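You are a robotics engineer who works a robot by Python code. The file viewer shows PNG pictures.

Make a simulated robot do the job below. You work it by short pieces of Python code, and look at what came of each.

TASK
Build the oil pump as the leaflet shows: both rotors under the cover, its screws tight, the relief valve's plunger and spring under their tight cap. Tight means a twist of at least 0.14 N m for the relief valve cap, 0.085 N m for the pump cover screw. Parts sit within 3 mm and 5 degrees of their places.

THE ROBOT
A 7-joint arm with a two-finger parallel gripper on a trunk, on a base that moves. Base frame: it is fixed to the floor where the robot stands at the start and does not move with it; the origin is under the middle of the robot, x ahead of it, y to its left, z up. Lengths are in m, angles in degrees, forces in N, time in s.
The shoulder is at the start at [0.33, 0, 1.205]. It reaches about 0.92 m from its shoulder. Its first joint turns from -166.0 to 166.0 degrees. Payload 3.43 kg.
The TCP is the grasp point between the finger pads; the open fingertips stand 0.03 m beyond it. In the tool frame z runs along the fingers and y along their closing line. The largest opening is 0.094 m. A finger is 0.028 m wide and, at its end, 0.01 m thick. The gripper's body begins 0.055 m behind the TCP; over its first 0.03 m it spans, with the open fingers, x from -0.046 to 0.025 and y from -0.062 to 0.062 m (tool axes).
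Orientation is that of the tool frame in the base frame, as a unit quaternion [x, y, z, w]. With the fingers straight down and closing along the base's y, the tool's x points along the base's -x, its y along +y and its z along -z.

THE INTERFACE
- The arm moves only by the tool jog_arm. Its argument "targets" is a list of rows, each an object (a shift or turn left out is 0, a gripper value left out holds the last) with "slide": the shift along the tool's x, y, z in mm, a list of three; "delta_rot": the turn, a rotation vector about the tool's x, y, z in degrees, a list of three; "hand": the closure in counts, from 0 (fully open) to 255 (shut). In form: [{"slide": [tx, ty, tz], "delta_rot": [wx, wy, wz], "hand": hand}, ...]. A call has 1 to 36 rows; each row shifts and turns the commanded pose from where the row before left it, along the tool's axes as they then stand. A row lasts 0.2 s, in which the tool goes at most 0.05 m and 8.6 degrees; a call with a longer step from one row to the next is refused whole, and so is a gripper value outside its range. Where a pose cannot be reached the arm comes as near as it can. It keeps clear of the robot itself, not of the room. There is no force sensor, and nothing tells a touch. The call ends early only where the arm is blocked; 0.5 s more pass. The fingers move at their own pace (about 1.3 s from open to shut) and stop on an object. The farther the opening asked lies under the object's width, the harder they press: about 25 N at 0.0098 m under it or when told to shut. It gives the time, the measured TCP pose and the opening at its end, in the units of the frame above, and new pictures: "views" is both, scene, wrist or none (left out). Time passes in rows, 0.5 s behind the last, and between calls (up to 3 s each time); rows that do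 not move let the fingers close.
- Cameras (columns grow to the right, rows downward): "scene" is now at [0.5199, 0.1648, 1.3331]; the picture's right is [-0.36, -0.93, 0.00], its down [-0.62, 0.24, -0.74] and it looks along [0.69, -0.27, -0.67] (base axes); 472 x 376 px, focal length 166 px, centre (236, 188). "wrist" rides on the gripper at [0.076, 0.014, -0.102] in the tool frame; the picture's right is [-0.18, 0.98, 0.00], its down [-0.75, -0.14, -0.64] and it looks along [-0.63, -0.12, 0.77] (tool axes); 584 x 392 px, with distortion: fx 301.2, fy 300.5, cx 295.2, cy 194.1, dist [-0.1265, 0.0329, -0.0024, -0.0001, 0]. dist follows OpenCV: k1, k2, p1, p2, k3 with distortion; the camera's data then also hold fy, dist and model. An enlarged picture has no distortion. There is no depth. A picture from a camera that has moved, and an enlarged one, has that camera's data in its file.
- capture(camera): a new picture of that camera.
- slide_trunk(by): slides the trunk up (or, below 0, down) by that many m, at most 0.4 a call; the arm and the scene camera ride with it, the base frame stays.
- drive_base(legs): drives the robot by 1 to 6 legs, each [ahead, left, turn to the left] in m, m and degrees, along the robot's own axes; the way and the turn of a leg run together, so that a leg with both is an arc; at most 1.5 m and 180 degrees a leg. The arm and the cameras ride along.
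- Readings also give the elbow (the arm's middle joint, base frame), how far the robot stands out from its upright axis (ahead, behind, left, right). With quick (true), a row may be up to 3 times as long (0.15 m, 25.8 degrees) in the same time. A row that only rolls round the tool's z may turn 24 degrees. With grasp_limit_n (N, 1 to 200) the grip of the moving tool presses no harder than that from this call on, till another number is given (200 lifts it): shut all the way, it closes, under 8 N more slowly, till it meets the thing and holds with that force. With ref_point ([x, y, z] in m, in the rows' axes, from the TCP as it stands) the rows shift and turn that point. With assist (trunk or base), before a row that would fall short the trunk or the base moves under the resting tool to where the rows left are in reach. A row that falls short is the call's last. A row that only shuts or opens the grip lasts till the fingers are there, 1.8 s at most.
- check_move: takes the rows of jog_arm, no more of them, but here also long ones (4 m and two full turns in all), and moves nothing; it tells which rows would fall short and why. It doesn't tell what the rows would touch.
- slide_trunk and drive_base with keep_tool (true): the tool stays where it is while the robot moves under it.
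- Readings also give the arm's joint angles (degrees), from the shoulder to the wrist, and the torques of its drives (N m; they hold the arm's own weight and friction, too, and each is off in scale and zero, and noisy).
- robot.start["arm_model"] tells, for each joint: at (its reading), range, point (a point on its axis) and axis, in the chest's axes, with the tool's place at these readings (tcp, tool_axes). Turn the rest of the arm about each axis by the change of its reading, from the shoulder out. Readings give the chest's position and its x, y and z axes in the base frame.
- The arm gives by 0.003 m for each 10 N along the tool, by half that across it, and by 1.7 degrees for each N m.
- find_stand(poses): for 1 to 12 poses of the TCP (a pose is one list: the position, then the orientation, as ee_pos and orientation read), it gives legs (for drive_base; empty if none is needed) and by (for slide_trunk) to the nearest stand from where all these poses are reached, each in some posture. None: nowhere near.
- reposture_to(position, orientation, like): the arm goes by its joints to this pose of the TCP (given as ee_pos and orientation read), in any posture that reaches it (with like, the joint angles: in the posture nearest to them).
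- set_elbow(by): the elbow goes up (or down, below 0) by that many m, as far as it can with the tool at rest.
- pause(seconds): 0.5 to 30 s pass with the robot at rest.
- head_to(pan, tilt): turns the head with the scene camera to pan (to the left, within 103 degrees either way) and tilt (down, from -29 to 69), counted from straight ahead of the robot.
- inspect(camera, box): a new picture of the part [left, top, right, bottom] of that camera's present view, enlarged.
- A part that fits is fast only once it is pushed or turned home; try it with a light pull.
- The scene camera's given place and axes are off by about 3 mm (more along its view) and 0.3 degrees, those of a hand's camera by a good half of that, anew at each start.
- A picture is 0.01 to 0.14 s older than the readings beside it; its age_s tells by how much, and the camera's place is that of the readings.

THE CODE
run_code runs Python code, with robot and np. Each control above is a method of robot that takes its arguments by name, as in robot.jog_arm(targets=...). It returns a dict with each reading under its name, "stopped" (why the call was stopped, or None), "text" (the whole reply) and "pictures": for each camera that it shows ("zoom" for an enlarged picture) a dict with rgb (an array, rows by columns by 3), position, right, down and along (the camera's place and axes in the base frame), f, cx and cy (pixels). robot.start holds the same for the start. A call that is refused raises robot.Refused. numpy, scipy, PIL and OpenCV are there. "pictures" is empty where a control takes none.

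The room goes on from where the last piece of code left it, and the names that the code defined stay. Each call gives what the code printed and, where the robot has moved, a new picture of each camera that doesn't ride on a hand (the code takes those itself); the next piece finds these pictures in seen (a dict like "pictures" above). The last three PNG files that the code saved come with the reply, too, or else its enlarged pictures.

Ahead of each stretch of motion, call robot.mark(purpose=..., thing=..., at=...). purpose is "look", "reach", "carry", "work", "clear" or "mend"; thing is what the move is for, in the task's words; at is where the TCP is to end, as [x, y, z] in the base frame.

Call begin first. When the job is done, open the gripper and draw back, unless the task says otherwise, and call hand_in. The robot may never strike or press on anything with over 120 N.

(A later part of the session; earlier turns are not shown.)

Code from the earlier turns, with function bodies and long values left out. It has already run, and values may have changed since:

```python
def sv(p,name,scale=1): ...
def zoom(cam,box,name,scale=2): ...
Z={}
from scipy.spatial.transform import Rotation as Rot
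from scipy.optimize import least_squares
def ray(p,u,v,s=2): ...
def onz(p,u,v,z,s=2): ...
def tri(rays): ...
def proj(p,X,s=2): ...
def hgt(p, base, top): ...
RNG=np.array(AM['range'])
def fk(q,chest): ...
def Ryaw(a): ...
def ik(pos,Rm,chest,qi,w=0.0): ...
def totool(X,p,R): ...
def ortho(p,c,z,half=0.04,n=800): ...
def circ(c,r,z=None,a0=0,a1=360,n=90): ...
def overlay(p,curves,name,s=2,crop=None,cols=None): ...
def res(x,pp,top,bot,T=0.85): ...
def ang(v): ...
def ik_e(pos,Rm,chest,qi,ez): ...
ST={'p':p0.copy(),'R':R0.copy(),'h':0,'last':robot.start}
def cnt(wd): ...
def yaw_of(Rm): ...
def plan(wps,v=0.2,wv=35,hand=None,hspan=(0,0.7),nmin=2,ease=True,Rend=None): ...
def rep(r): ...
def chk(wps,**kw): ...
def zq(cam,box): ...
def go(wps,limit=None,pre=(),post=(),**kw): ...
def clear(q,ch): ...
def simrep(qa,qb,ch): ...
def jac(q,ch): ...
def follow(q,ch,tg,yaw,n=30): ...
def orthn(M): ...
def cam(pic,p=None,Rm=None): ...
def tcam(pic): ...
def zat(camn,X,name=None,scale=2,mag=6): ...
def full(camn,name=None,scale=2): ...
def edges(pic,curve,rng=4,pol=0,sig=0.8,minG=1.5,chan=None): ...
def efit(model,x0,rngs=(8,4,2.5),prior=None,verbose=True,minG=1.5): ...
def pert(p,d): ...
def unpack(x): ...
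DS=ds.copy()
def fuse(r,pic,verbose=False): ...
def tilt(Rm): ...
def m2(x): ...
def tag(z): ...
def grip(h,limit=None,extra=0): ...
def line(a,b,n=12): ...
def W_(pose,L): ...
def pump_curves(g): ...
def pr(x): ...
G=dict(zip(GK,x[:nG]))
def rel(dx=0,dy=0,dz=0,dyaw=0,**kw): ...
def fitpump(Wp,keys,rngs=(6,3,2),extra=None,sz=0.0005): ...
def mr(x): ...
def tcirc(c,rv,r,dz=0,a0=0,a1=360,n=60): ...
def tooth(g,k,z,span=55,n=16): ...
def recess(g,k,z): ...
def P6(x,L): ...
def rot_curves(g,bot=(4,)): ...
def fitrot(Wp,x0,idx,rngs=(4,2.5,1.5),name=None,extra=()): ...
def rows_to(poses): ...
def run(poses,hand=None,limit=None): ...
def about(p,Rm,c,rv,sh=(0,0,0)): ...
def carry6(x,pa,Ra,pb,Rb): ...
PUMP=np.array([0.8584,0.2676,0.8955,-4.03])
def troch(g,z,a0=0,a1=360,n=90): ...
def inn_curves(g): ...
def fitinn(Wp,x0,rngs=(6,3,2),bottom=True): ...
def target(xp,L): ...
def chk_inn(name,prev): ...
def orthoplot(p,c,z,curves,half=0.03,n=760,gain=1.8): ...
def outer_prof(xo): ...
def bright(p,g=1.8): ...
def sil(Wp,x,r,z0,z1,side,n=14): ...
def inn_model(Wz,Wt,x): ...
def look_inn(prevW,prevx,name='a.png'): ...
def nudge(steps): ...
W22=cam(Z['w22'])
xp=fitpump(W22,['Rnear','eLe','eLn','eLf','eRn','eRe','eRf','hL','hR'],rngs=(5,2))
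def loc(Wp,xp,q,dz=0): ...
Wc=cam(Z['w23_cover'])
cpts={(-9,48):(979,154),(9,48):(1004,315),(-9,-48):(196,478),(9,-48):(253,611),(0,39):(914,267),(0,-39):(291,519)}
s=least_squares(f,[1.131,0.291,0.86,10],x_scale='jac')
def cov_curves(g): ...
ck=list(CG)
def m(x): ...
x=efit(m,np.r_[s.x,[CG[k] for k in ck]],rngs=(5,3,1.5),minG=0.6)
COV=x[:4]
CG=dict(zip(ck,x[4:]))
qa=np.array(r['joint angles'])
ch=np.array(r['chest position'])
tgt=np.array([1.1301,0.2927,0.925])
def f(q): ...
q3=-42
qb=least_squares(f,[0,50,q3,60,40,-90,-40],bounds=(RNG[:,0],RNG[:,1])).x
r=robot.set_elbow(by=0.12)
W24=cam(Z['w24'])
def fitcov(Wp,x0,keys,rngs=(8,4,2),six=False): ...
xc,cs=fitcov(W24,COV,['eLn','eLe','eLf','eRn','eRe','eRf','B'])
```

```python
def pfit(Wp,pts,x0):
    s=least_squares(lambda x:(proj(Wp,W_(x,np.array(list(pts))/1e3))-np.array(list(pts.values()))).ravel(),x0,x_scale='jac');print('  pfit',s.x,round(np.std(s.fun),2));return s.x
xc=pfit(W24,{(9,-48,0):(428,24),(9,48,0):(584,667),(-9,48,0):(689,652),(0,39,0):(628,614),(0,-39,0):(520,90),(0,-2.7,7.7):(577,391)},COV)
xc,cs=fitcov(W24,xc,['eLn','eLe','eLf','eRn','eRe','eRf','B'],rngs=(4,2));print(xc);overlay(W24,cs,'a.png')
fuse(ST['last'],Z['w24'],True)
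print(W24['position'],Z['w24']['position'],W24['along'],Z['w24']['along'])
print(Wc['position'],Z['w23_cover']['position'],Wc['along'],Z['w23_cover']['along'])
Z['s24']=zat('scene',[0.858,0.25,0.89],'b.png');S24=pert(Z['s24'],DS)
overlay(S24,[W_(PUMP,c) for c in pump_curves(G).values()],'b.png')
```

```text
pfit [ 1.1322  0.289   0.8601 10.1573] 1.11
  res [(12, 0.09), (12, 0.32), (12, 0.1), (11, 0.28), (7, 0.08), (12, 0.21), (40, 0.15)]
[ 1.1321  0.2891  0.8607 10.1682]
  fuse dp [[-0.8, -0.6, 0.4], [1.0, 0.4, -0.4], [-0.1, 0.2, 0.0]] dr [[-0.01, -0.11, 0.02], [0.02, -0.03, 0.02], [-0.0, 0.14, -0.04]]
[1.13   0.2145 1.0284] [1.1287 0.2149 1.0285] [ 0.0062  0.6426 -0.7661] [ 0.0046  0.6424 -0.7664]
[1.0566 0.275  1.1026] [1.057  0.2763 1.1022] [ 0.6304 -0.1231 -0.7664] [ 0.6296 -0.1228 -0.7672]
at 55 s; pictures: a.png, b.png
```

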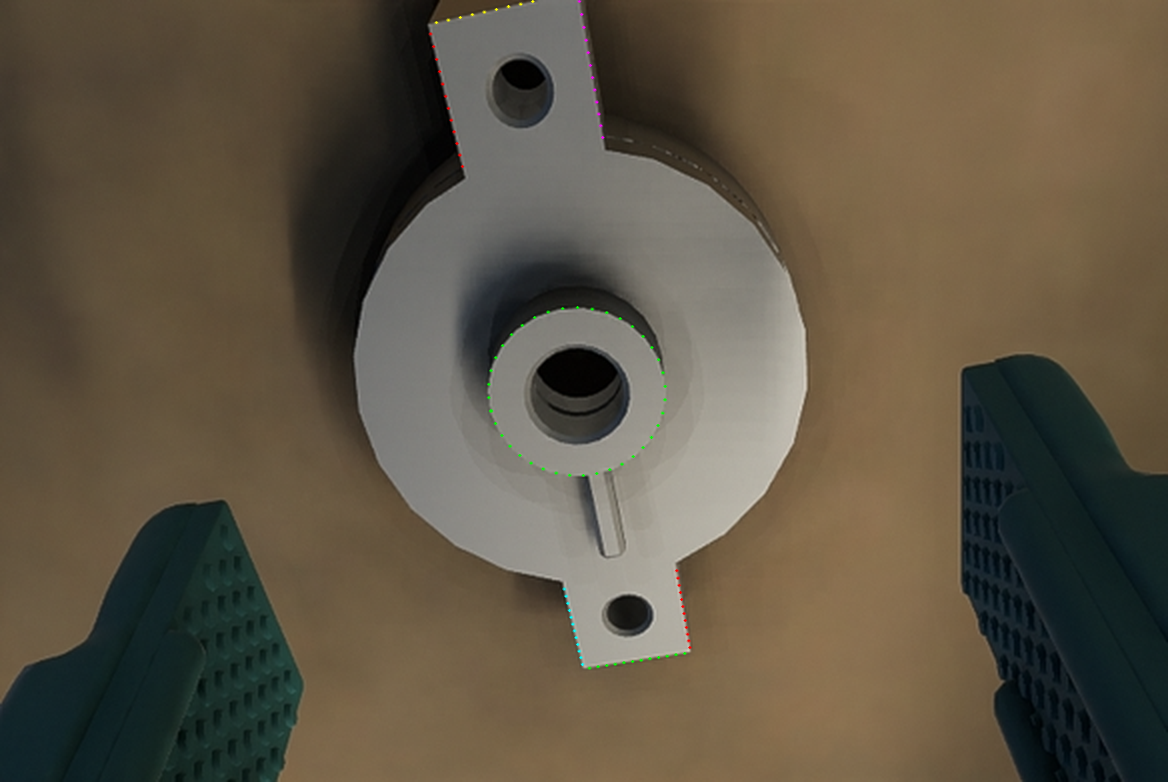

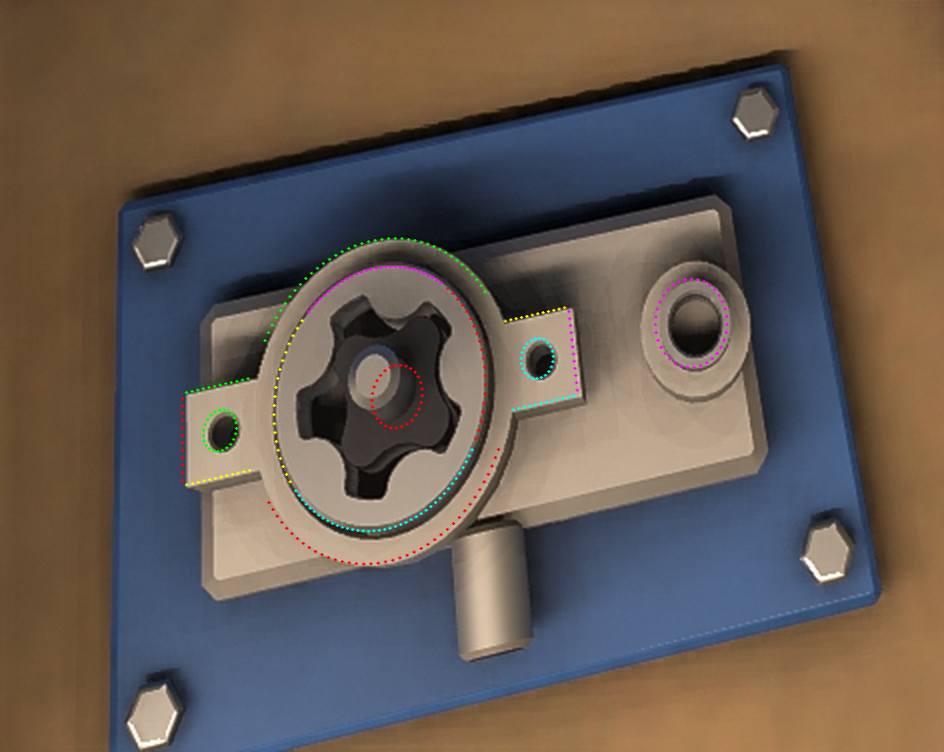

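```python
CAL=[('cov',Z['w23_cover'],COV.copy()),('cov',Z['w24'],xc.copy()),('pump',Z['w22'],xp.copy())]
r=go([(1.1325,0.2895,0.90,100.1),(1.1327,0.2892,0.8777,100.1)],v=0.06,hand=cnt(0.074),hspan=(0,1))
Z['w25']=zat('wrist',[1.132,0.284,0.86],mag=1.7);W25=cam(Z['w25']);print(W25['pc'],tilt(W25['Rc']))
xc,cs=fitcov(W25,xc,['eLn','eLe','eLf','eRn','eRe','eRf','B'],rngs=(7,4,2));print(xc,'rel',Rot.from_euler('z',-100.1,degrees=True).apply(xc[:3]-W25['pc'])*1000);overlay(W25,cs,'a.png')
CAL.append(('cov',Z['w25'],xc.copy()))
```

```text
t 56.3 stop None pos [1.1327 0.2902 0.877 ] err mm [ 0.   1.  -0.7] rot err [ 0.01 -0.16  0.13] yaw 100.23 grip 0.074
  q [2.5, 63.1, -102.8, 64.8, 69.5, -68.1, -31.4] tau [-1.49, 22.0, 6.74, 1.4, -1.28, 0.36, -0.02] elbow [0.9295, 0.0454, 1.216] chest [0.602, 0.0264, 1.3926]
[1.1321 0.2906 0.8775] [ 0.0296 -0.0315 -0.    ]
  res [(12, 0.1), (12, 0.4), (12, 0.0), (12, 0.21), (12, 0.1), (12, 0.19), (39, 0.2)]
[ 1.1328  0.2902  0.8598 10.1482] rel [ -0.4425  -0.5609 -17.712 ]
at 56 s; pictures: scene, a.png
```

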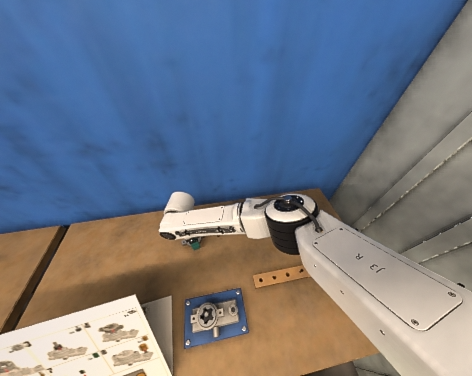

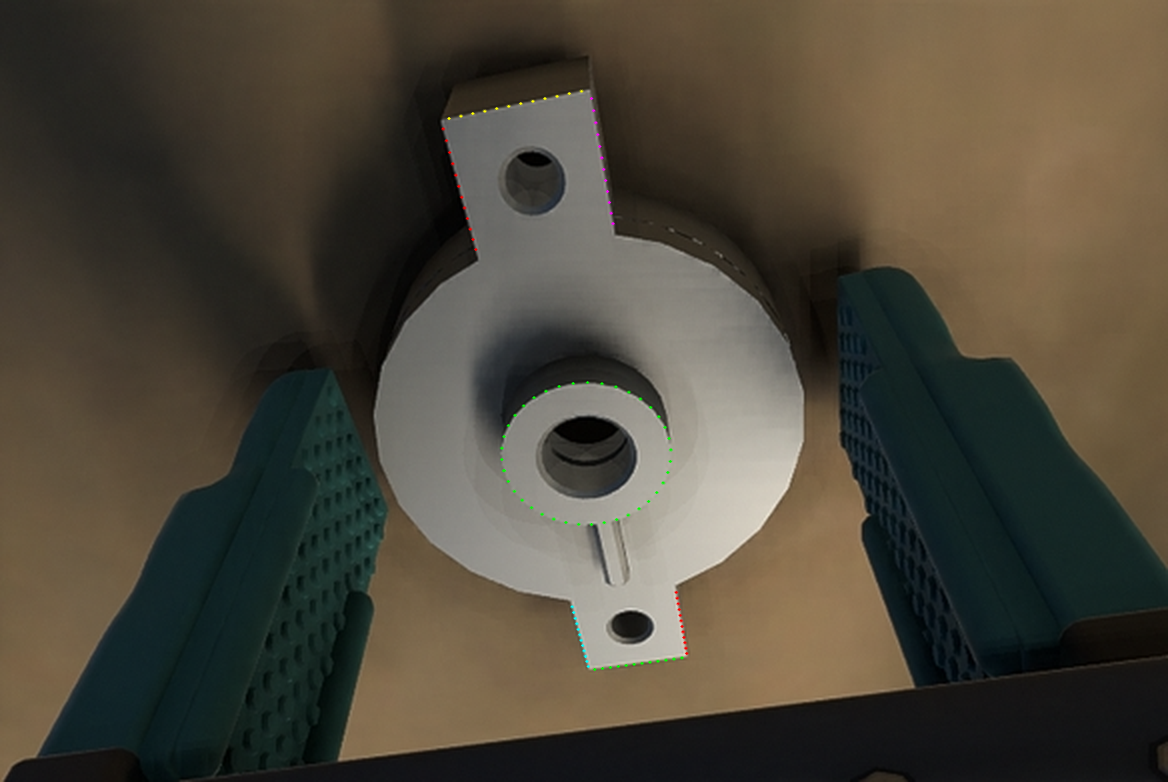

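```python
r=grip(255)
robot.mark(purpose="carry", thing="pump cover", at=[0.859,0.266,0.929])
p=ST['p']
r=go([(p[0]-0.003,p[1],0.91,100),(1.06,0.275,0.975,96),(0.90,0.266,0.995,87.5),(0.859,0.2658,0.988,85.8),(0.859,0.2658,0.971,85.8)],v=0.16)
Z['w26']=zat('wrist',[0.858,0.245,0.925],'b.png',mag=1.5);W26=cam(Z['w26']);print(W26['pc'],tilt(W26['Rc']))
x6c=carry6(np.r_[xc[:3],0,0,xc[3]],W25['pc'],W25['Rc'],W26['pc'],W26['Rc'])
x6c,cs=fitcov(W26,x6c,['eLn','eLe','eLf','eRn','eRe','eRf','B','bRe'],rngs=(7,4,2),six=True);print(x6c)
overlay(W26,cs+[W_(PUMP,c) for k,c in pump_curves(G).items() if k in ('eRn','eRe','eRf','hR','V','Cside2')],'a.png')
```

```text
t 57.5 stop None pos [1.1331 0.2904 0.8766] err mm [ 0.4  1.2 -1.1] rot err [ 0.01 -0.16  0.13] yaw 100.23 grip 0.0632
  q [2.5, 63.1, -102.8, 64.6, 69.5, -68.0, -31.5] tau [-0.55, 22.07, 6.53, 1.98, -1.38, 0.49, 0.08] elbow [0.9303, 0.0474, 1.2154] chest [0.602, 0.0264, 1.3926]
t 60.8 stop None pos [0.8596 0.2653 0.9718] err mm [ 0.6 -0.5  0.8] rot err [ 0.07 -0.25  0.07] yaw 85.87 grip 0.0632
  q [23.8, 61.7, -117.7, 131.0, 51.0, -90.1, 27.9] tau [-0.55, 14.17, 7.79, 5.71, -1.24, 0.15, 0.05] elbow [0.9047, -0.0733, 1.2015] chest [0.6006, 0.0268, 1.3907]
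[0.8585 0.2656 0.9721] [ 0.0935 -0.1643 -0.0001]
  res [(12, 0.12), (12, 0.01), (12, 0.09), (12, 0.15), (12, 0.09), (12, 0.03), (37, 0.11), (12, 0.12)]
[ 0.858   0.265   0.9551 -0.3728  0.1679 -4.2387]
at 61 s; pictures: scene, b.png, a.png
```

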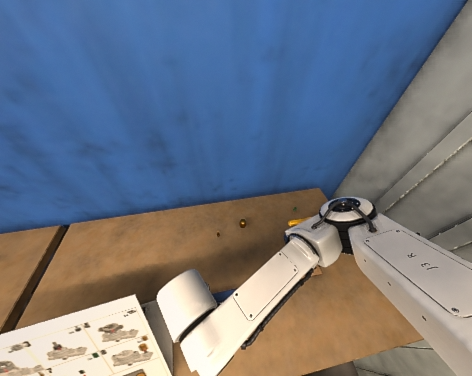

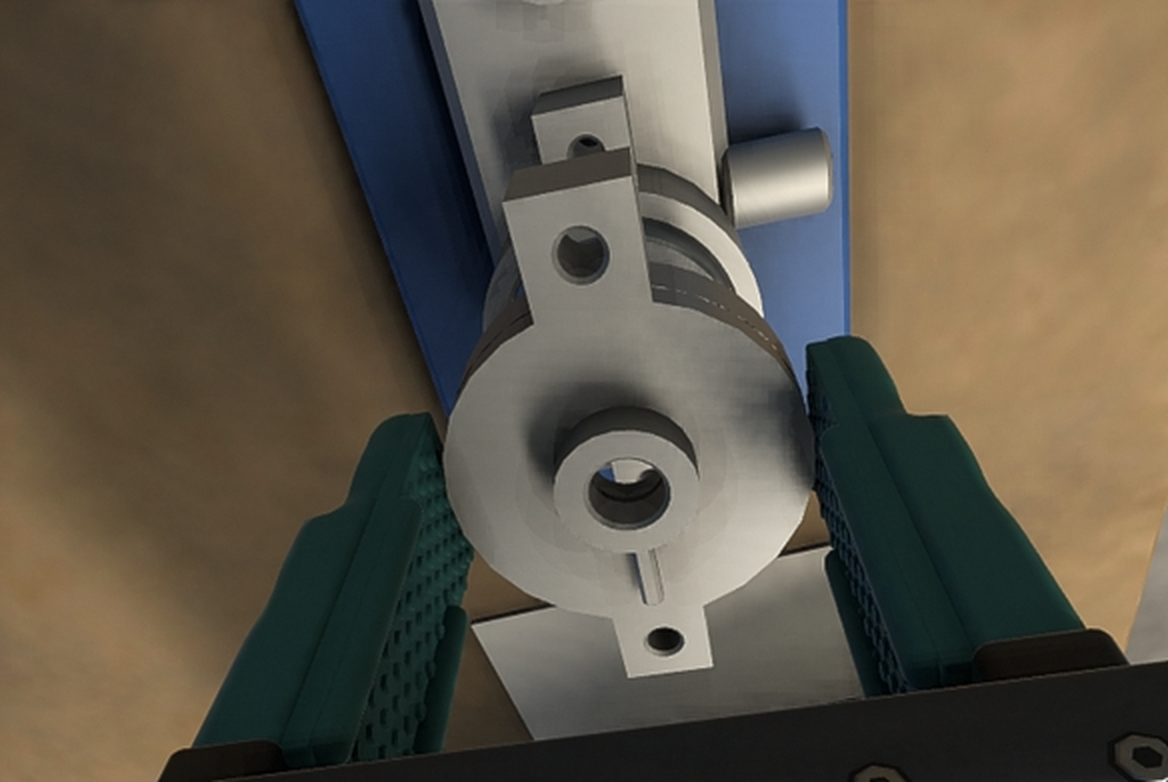

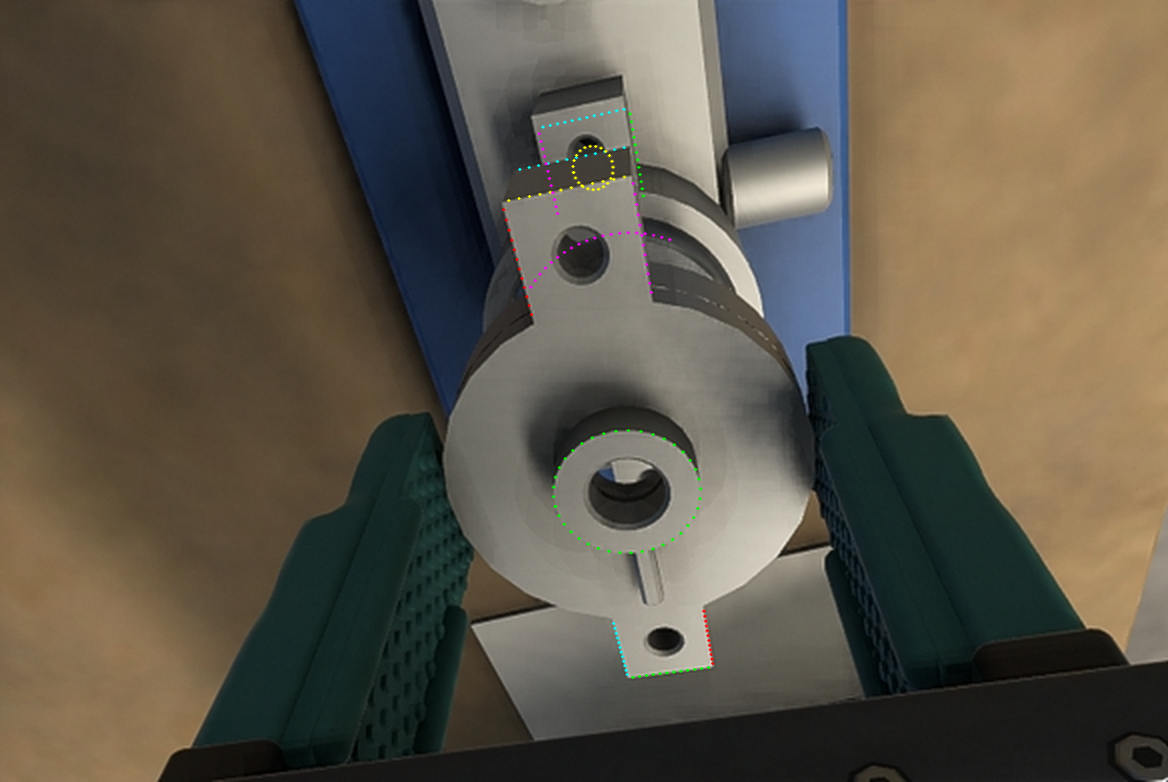

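```python
xp22=CAL[2][2]
xp1=fitpump(cam(Z['w1_body']),['Rnear','eLe','eLn','eLf','eRn','eRe','eRf','hL','hR','V'],rngs=(5,2));print(xp1)
FG=dict(fw=0.0255,fz=-0.024,fL=0.045,fR=0.091)
def foot_curves(g): return dict(fn=line([-g['fw'],0.022,g['fz']],[-g['fw'],0.043,g['fz']]),fn2=line([-g['fw'],-0.088,g['fz']],[-g['fw'],-0.032,g['fz']],24),ff2=line([g['fw'],-0.066,g['fz']],[g['fw'],-0.032,g['fz']],20),
    fLe=line([-g['fw']+.002,g['fL'],g['fz']],[-0.012,g['fL'],g['fz']]),fRe=line([-g['fw']+.002,-g['fR'],g['fz']],[-0.012,-g['fR'],g['fz']]))
def lray(Wp,xp,q):
    o,d=ray(Wp,*q);Rz=Rot.from_euler('z',-xp[3],degrees=True);return Rz.apply(o-xp[:3]),Rz.apply(d)
W1c=cam(Z['w1_body'])
print(tri([lray(W22,xp22,(72,200)),lray(W1c,xp1,(130,247))]),tri([lray(W22,xp22,(1008,78)),lray(W1c,xp1,(985,170))]))
Z['w26b']=zat('wrist',[0.856,0.215,0.89],'b.png',mag=2.5);W26b=cam(Z['w26b'])
X=tri([lray(W22,xp22,(72,200)),lray(W1c,xp1,(130,247))])[0];X2=tri([lray(W22,xp22,(1008,78)),lray(W1c,xp1,(985,170))])[0]
FG=dict(fw=-(X[0]+X2[0])/2,fz=(X[2]+X2[2])/2,fL=X2[1],fR=-X[1]);fk_=list(FG)
def m(x):
    cu=foot_curves(dict(zip(fk_,x)));return [(W22,W_(xp22,cu[k])) for k in cu]+[(W1c,W_(xp1,cu[k])) for k in ('fn','fn2','fLe','fRe')]
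x=efit(m,[FG[k] for k in fk_],rngs=(3,1.5),minG=0.5);FG=dict(zip(fk_,x));print({k:round(v*1000,2) for k,v in FG.items()})
overlay(W22,[a[1] for a in m(x)[:5]],'a.png')
```

```text
res [(40, 0.1), (12, 0.17), (12, 0.05), (12, 0.05), (12, 0.01), (12, 0.07), (12, 0.05), (24, 0.22), (22, 0.15), (28, 0.27)]
[ 0.8577  0.2672  0.8956 -3.941 ]
(array([-0.0265, -0.0872, -0.0232]), [0.43, 0.43]) (array([-0.0262,  0.0461, -0.0235]), [0.12, 0.12])
  res [(12, 0.1), (23, 0.1), (20, 0.1), (12, 0.08), (12, 0.01), (12, 0.11), (23, 0.09), (12, 0.13), (12, 0.09)]
{'fw': np.float64(26.37), 'fz': np.float64(-23.93), 'fL': np.float64(46.34), 'fR': np.float64(88.42)}
at 61 s; pictures: b.png, a.png
```

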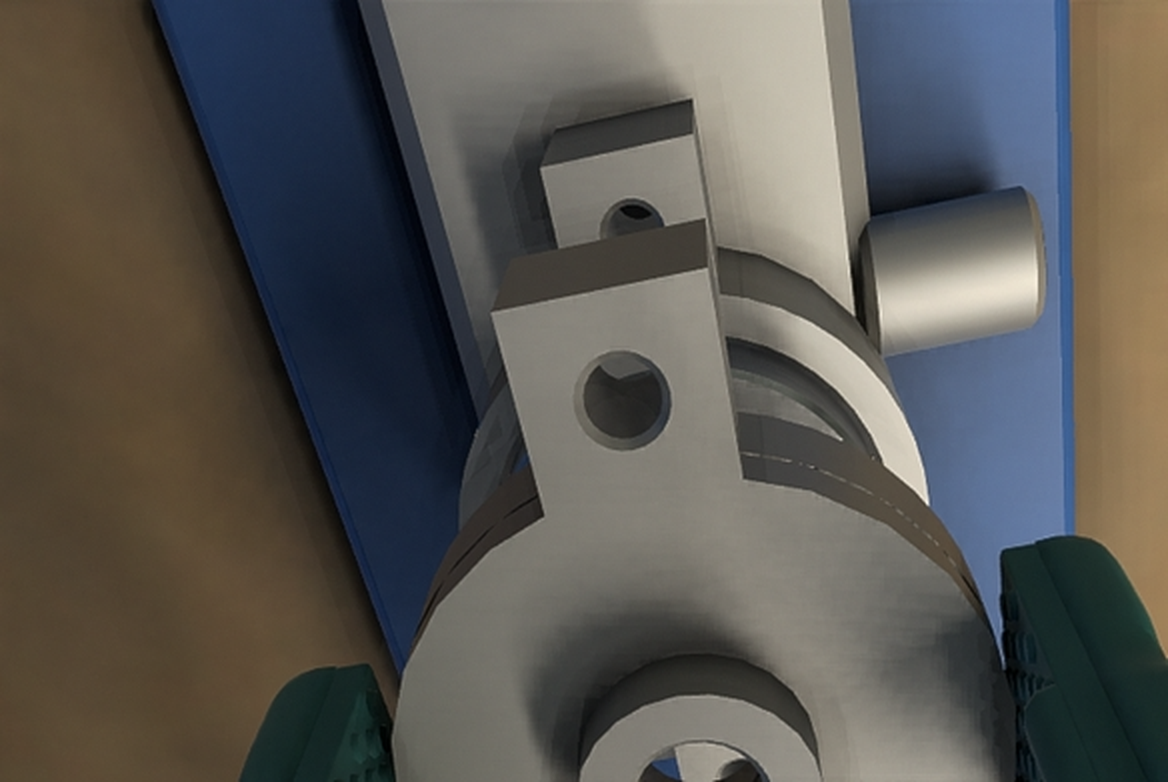

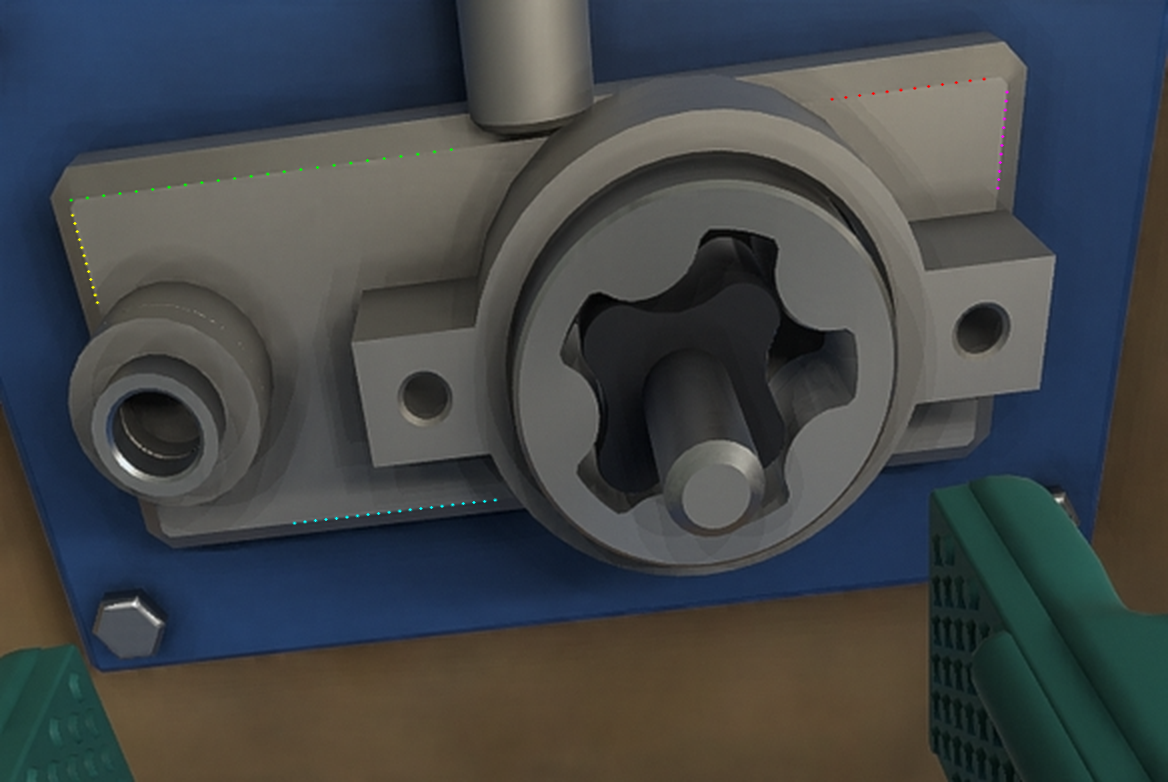

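```python
def side_curves():
    pc=pump_curves(G);fc=foot_curves(FG)
    return dict(eRe=pc['eRe'],eRn=line([-0.009,-0.047,0],[-0.009,-0.040,0],8),eRf=line([0.009,-0.047,0],[0.009,-0.040,0],8),Ra=circ([0,0,0],G['Ro'],a0=195,a1=245,n=20),Rb=circ([0,0,0],G['Ro'],a0=-52,a1=-30,n=10),
        fn=line([-FG['fw'],-0.066,FG['fz']],[-FG['fw'],-0.025,FG['fz']],24),ff=line([FG['fw'],-0.066,FG['fz']],[FG['fw'],-0.012,FG['fz']],24),eRb=pc['eRe']+[0,0,FG['fz']])
def fitside(Wp,x0,keys=None,rngs=(5,3,1.5)):
    cu=side_curves();keys=keys or list(cu)
    x=efit(lambda x:[(Wp,W_(x,cu[k])) for k in keys],x0,rngs=rngs,minG=0.6);return x,[W_(x,cu[k]) for k in keys]
x0=pfit(W26b,{(9,-48,0):(541,167),(-9,-48,0):(693,134),(9,-48,-24):(555,129),(-9,-48,-24):(692,99)},PUMP)
xp,cs=fitside(W26b,x0);print(xp)
overlay(W26b,cs,'a.png')
def cov_off(x6c,xp):
    b=P6(x6c,[[0,-0.00265,-0.005]])[0];t=target(xp,[0,-0.00265,0]);print('bore offset to shaft axis',(t[:2]-b[:2])*1000,'dyaw',round(xp[3]-x6c[5],2),'tilt',x6c[3:5],'gap to rim',round((x6c[2]-0.016-xp[2])*1000,2));return (t[:2]-b[:2])*1000,xp[3]-x6c[5]
cov_off(x6c,xp);CAL.append(('pump',Z['w26b'],xp.copy()))
```

```text
pfit [ 0.8594  0.2656  0.8932 -4.265 ] 0.39
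  res [(12, 0.2), (8, 0.21), (8, 0.01), (20, 0.12), (10, 0.48), (17, 0.09), (23, 0.1), (12, 0.1)]
[ 0.8591  0.2654  0.8948 -3.9802]
bore offset to shaft axis [1.0492 0.4286] dyaw 0.26 tilt [-0.3728  0.1679] gap to rim 44.28
at 61 s; pictures: a.png
```

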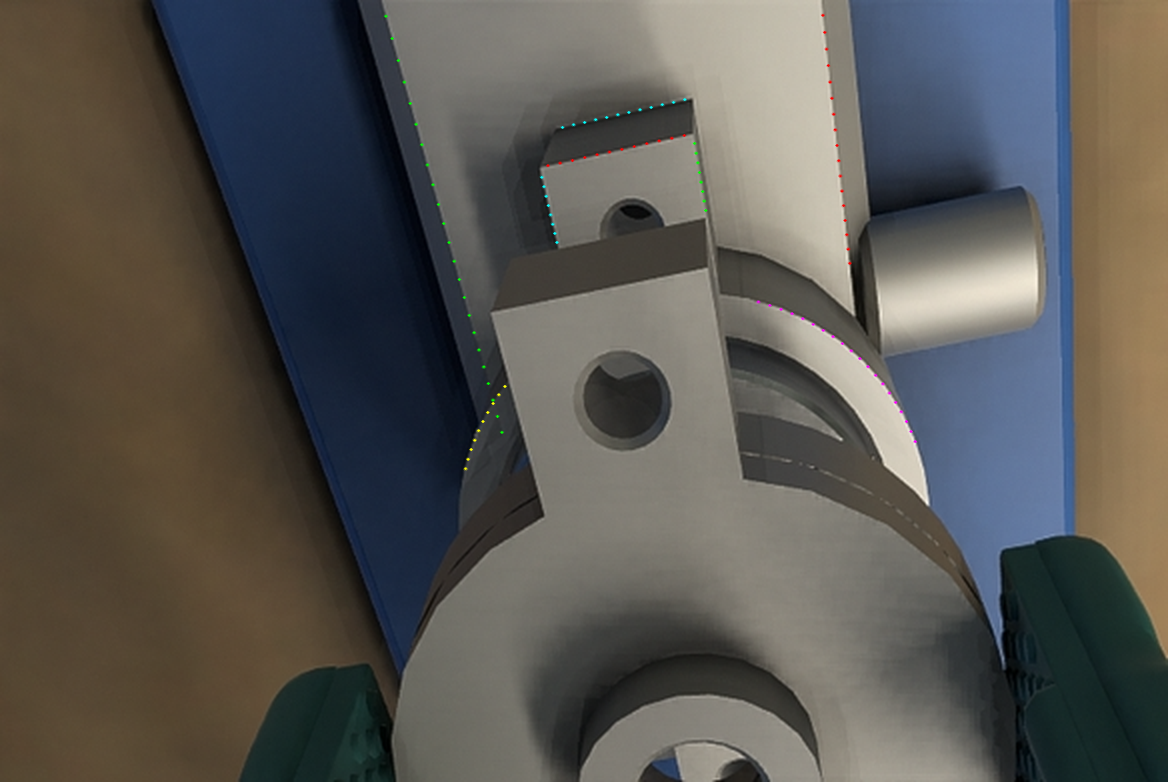

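```python
p=ST['p'].copy();y=ST['yaw']
r=go([(p[0]+0.0010,p[1]+0.0004,p[2]-0.006,y+0.25),(p[0]+0.0010,p[1]+0.0004,p[2]-0.030,y+0.25)],v=0.02)
def look_cov(prevW,prevx,xp0,keys=None,name='a.png'):
    Wa=cam(zat('wrist',[0.858,0.255,prevx[2]+ST['p'][2]-prevW['cmd'][2]-0.01],mag=1.5));Wb=cam(zat('wrist',[0.856,0.222,0.893],mag=2.5));print(Wa['pc'],tilt(Wa['Rc']))
    x6,c1=fitcov(Wa,carry6(prevx,prevW['pc'],prevW['Rc'],Wa['pc'],Wa['Rc']),['eLn','eLe','eLf','eRn','eRe','eRf','B','bRe'],rngs=(6,3,2),six=True);print('cover',x6)
    xp,c2=fitside(Wb,xp0,keys,rngs=(8,4,2,1.5));print('pump',xp);cov_off(x6,xp);overlay(Wb,c1+c2,name);sv(Wa,'b.png',2);return Wa,x6,xp
W27,x6c,xp=look_cov(W26,x6c,xp,['eRe','fn','ff','eRb','Ra'])
```

```text
t 63.1 stop None pos [0.8601 0.2657 0.9395] err mm [ 0.1 -0.5 -1.5] rot err [ 0.07 -0.25 -0.18] yaw 85.87 grip 0.0632
  q [23.9, 59.6, -120.9, 126.9, 47.6, -87.2, 26.4] tau [-0.55, 12.17, 6.94, 5.8, -1.26, 0.48, 0.04] elbow [0.8967, -0.0723, 1.1867] chest [0.6006, 0.0268, 1.3907]
[0.8594 0.2659 0.9402] [ 0.0533 -0.2047 -0.0001]
  res [(12, 0.1), (12, 0.0), (12, 0.1), (12, 0.1), (12, 0.11), (12, 0.05), (37, 0.19), (12, 0.1)]
cover [ 0.859   0.2653  0.9233 -0.4863  0.0117 -4.2473]
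  res [(12, 0.18), (18, 0.09), (22, 0.09), (12, 0.11), (20, 0.14)]
pump [ 0.8597  0.2649  0.895  -3.9361]
bore offset to shaft axis [ 0.7103 -0.3257] dyaw 0.31 tilt [-0.4863  0.0117] gap to rim 12.28
at 63 s; pictures: scene, a.png, b.png
```

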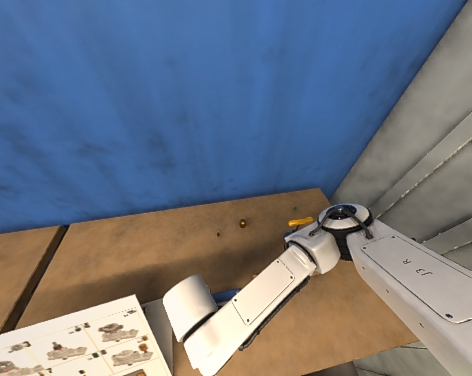

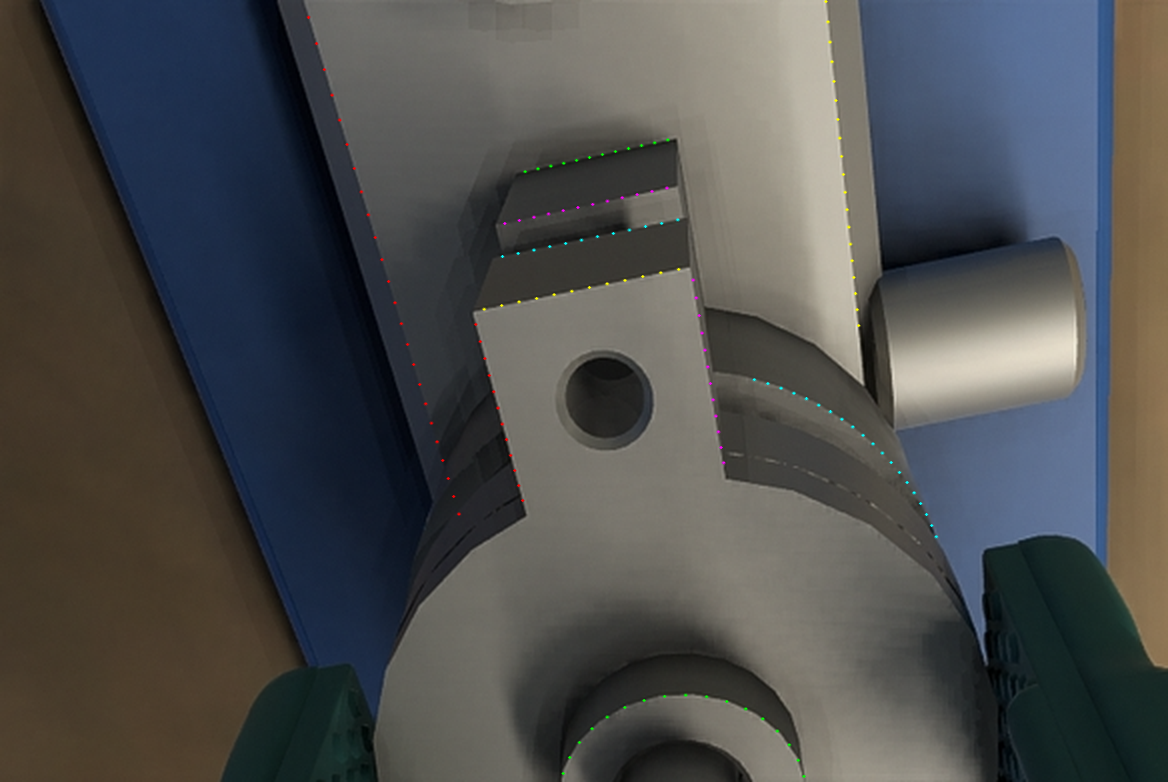

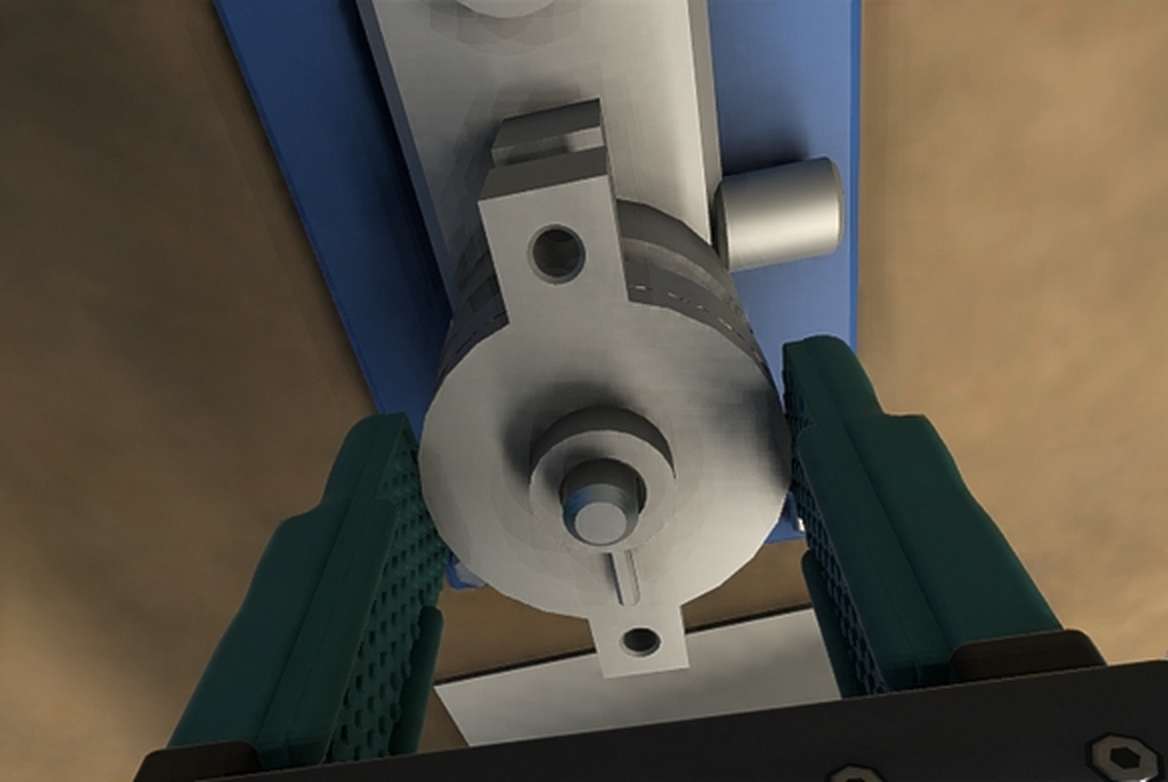

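```python
p=ST['p'].copy();y=ST['yaw']
r=run([(p+np.array(d)*1e-3,Ryaw(y+a)) for d,a in (([0.4,-0.15,-0.3],0.25),([0.6,-0.25,-1.2],0.35),([0.6,-0.25,-2.8],0.35),([0.6,-0.25,-4.2],0.35),([0.6,-0.25,-5],0.35))])
W28,x6c,xp=look_cov(W27,x6c,xp,['eRe','fn','ff','eRb','Ra'])
```

```text
t 64.4 stop None pos [0.8603 0.2656 0.9348] err mm [-0.3  -0.35 -1.2 ] rot err [ 0.16 -0.17  0.04] yaw 86.44 grip 0.0632
  q [23.9, 59.4, -121.4, 126.2, 47.2, -86.4, 25.5] tau [0.02, 12.89, 6.92, 5.61, -1.55, 0.23, -0.01] elbow [0.8964, -0.0705, 1.1853] chest [0.6006, 0.0268, 1.3907]
[0.8601 0.266  0.9348] [ 0.1333 -0.1767 -0.0002]
  res [(12, 0.26), (12, 0.01), (12, 0.09), (12, 0.15), (12, 0.11), (12, 0.11), (33, 0.11), (12, 0.07)]
cover [ 0.8597  0.2654  0.9178 -0.5384  0.0798 -3.6683]
  res [(10, 0.23), (19, 0.11), (22, 0.1), (12, 0.13), (19, 0.18)]
pump [ 0.8591  0.2654  0.8947 -3.876 ]
bore offset to shaft axis [-0.5478  0.0596] dyaw -0.21 tilt [-0.5384  0.0798] gap to rim 7.16
at 64 s; pictures: scene, a.png, b.png
```

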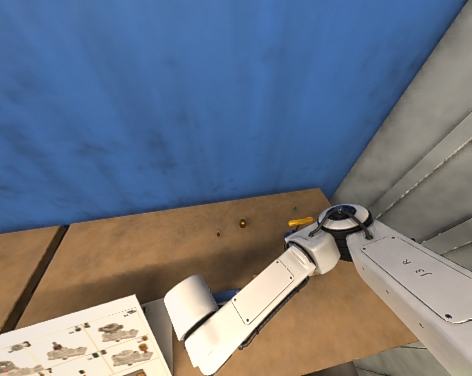

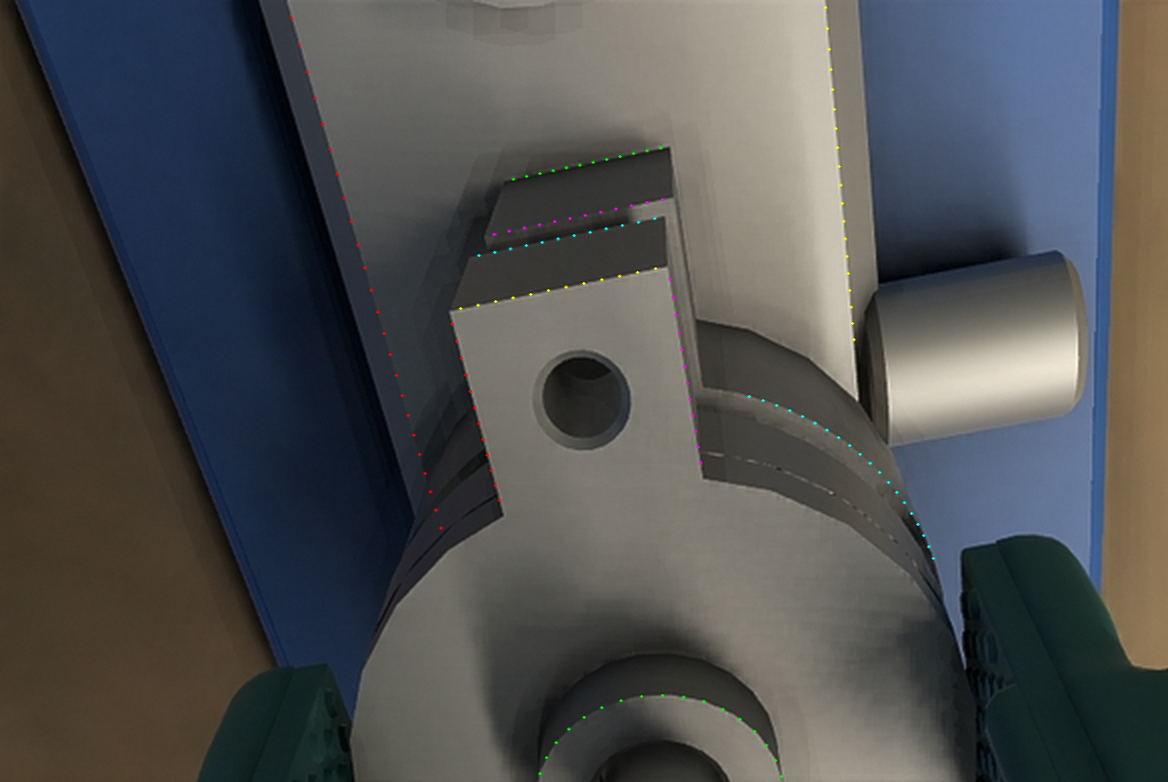

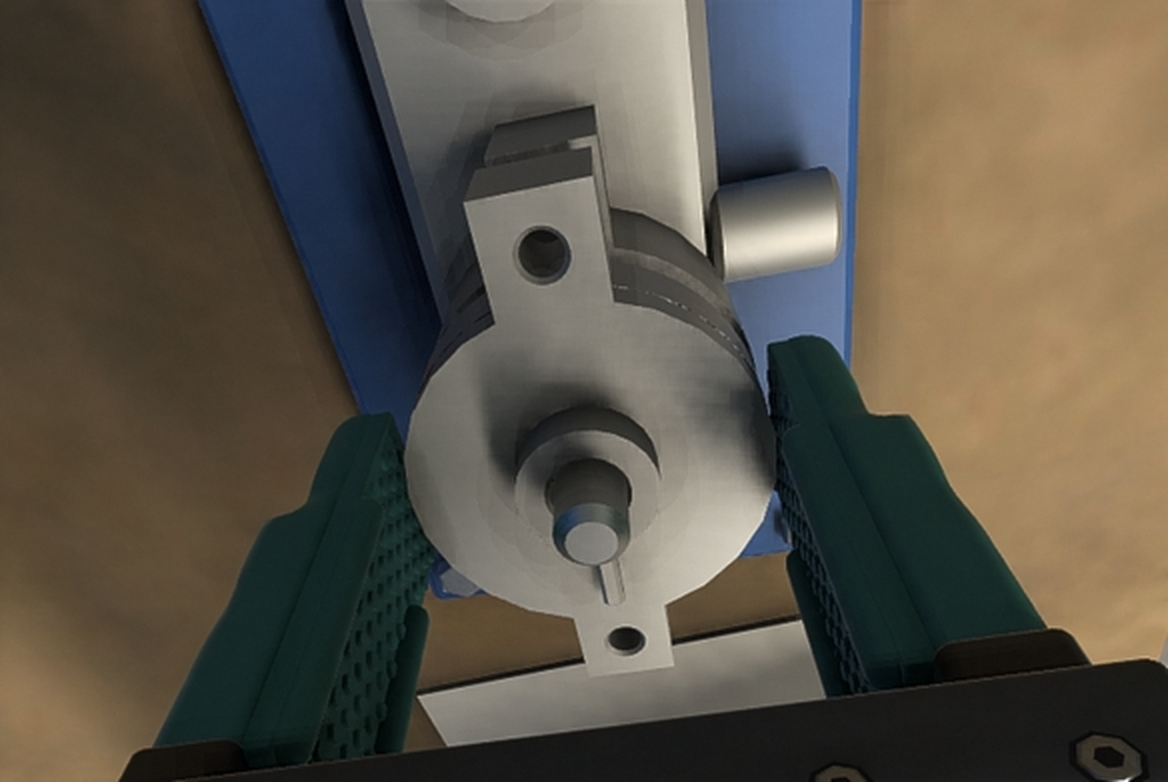

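```python
p=ST['p'].copy();y=ST['yaw']
r=run([(p+np.array(d)*1e-3,Ryaw(y+a)) for d,a in (([-0.2,0,-0.6],-0.15),([-0.3,0,-2.2],-0.25),([-0.3,0,-4],-0.25),([-0.3,0,-5.2],-0.25),([-0.3,0,-5.8],-0.25))])
W29,x6c,xp=look_cov(W28,x6c,xp,['fn','ff','eRb'])
z=zat('wrist',[0.856,0.226,0.897],mag=6);sv(bright(z,1.6),'b.png',2)
```

```text
t 65.7 stop None pos [0.8597 0.2654 0.9296] err mm [-0.6  -0.55 -0.6 ] rot err [ 0.16 -0.17  0.29] yaw 86.44 grip 0.0632
  q [23.8, 59.0, -121.9, 125.5, 46.7, -86.0, 25.3] tau [-0.66, 13.07, 7.21, 5.37, -1.44, 0.33, 0.04] elbow [0.8956, -0.0704, 1.1857] chest [0.6006, 0.0268, 1.3907]
[0.8596 0.2661 0.9298] [ 0.1019 -0.1557 -0.0001]
  res [(12, 0.21), (12, 0.08), (12, 0.11), (12, 0.06), (12, 0.07), (12, 0.06), (36, 0.09), (10, 0.12)]
cover [ 0.8591  0.2655  0.9128 -0.5308  0.1974 -3.6077]
  res [(19, 0.08), (22, 0.0), (12, 0.05)]
pump [ 0.8588  0.2651  0.895  -3.9553]
bore offset to shaft axis [-0.291  -0.4003] dyaw -0.35 tilt [-0.5308  0.1974] gap to rim 1.79
at 66 s; pictures: scene, a.png, b.png
```

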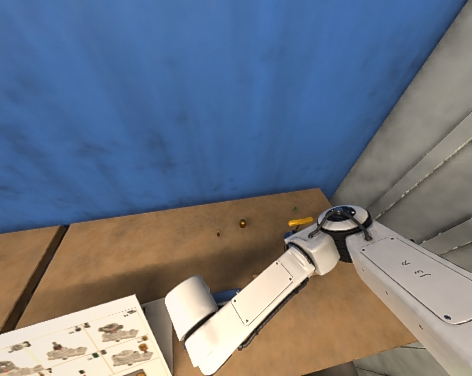

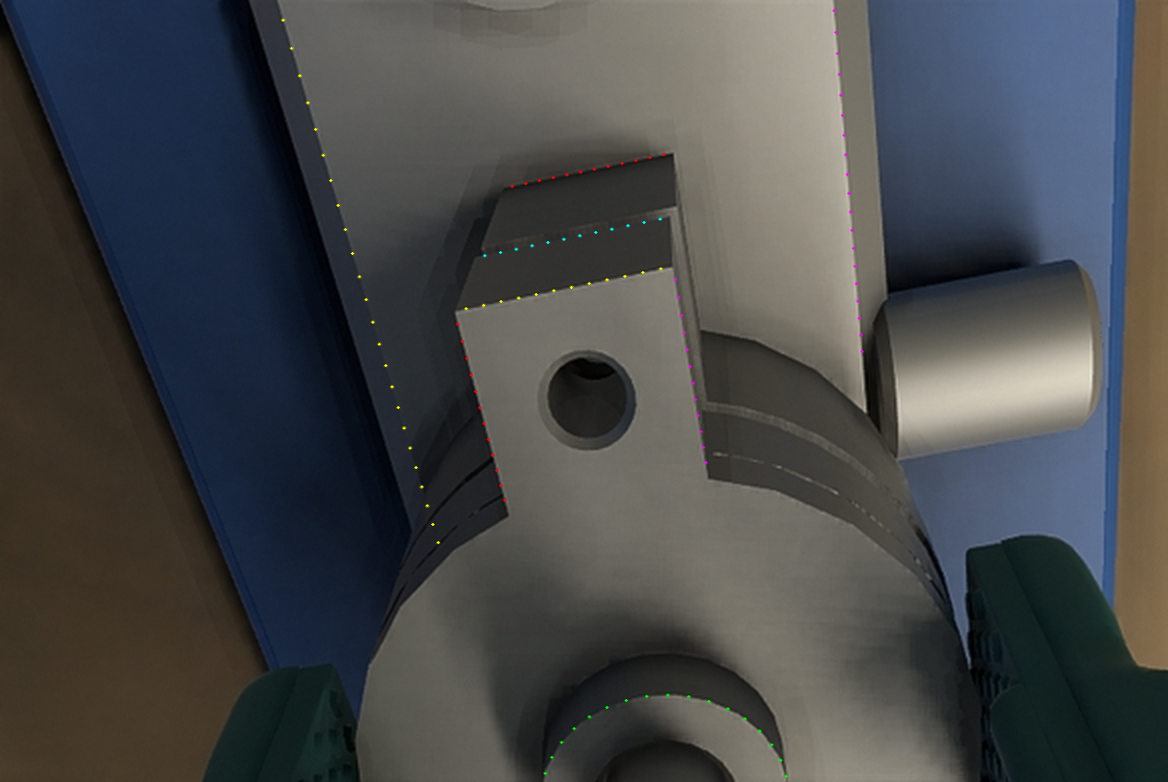

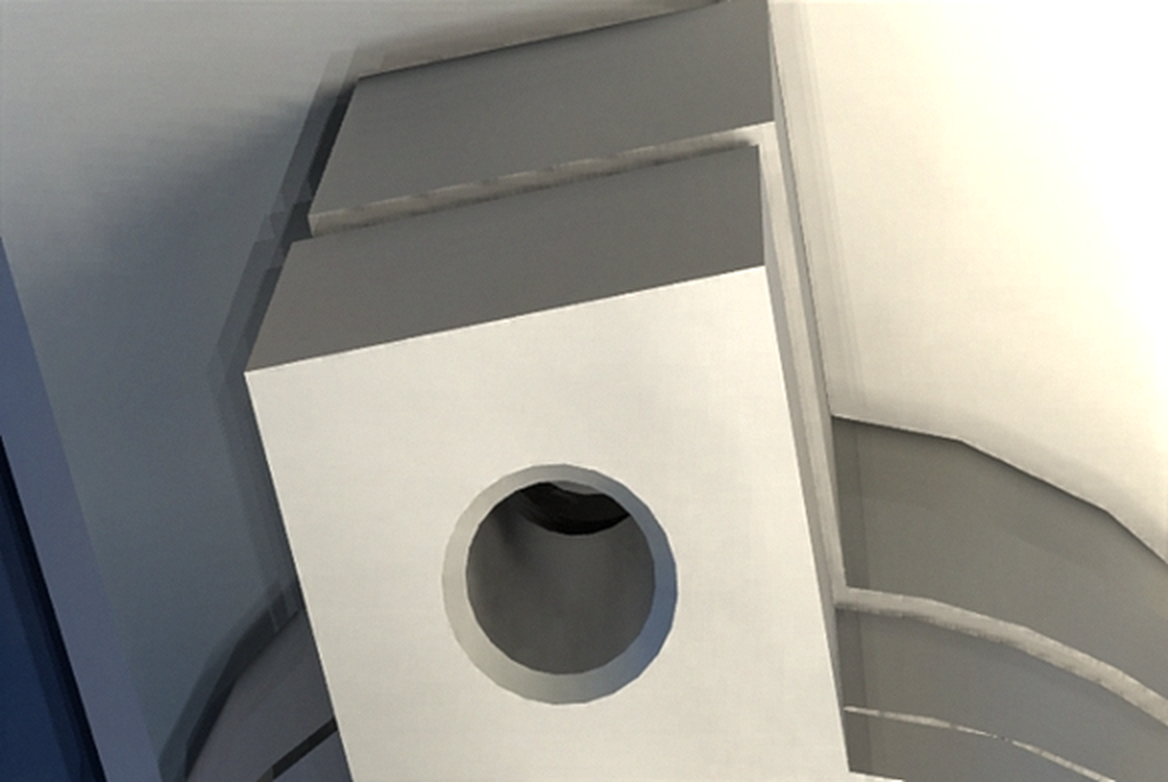

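```python
p=ST['p'].copy();y=ST['yaw']
r=run([(p+np.array(d)*1e-3,Ryaw(y+a)) for d,a in (([-0.25,-0.3,0],-0.35),([-0.25,-0.3,-0.3],-0.35),([-0.25,-0.3,-1.2],-0.35),([-0.25,-0.3,-2.4],-0.35),([-0.25,-0.3,-3.2],-0.35))])
W30,x6c,xp=look_cov(W29,x6c,xp,['fn','ff','eRb'])
z=zat('wrist',[0.856,0.226,0.897],mag=6);sv(bright(z,1.6),'b.png',2)
```

```text
t 66.8 stop None pos [0.8609 0.2655 0.9296] err mm [ 0.85 -0.15  2.6 ] rot err [ 0.08 -0.08  0.15] yaw 85.95 grip 0.0632
  q [24.0, 58.9, -121.9, 125.4, 46.6, -86.0, 25.6] tau [-1.77, 11.37, 5.2, 4.23, -0.78, 0.58, 0.03] elbow [0.8944, -0.0736, 1.1841] chest [0.6005, 0.0266, 1.3908]
[0.86   0.2654 0.9294] [ 0.0709 -0.1201 -0.0001]
  res [(12, 0.2), (12, 0.08), (12, 0.1), (12, 0.1), (12, 0.13), (12, 0.1), (33, 0.19), (11, 0.27)]
cover [ 0.8596  0.2647  0.9125 -0.511   0.2651 -4.1426]
  res [(19, 0.08), (21, 0.01), (12, 0.01)]
pump [ 0.8591  0.265   0.8954 -3.9701]
bore offset to shaft axis [-0.4955  0.263 ] dyaw 0.17 tilt [-0.511   0.2651] gap to rim 1.07
at 67 s; pictures: scene, a.png, b.png
```

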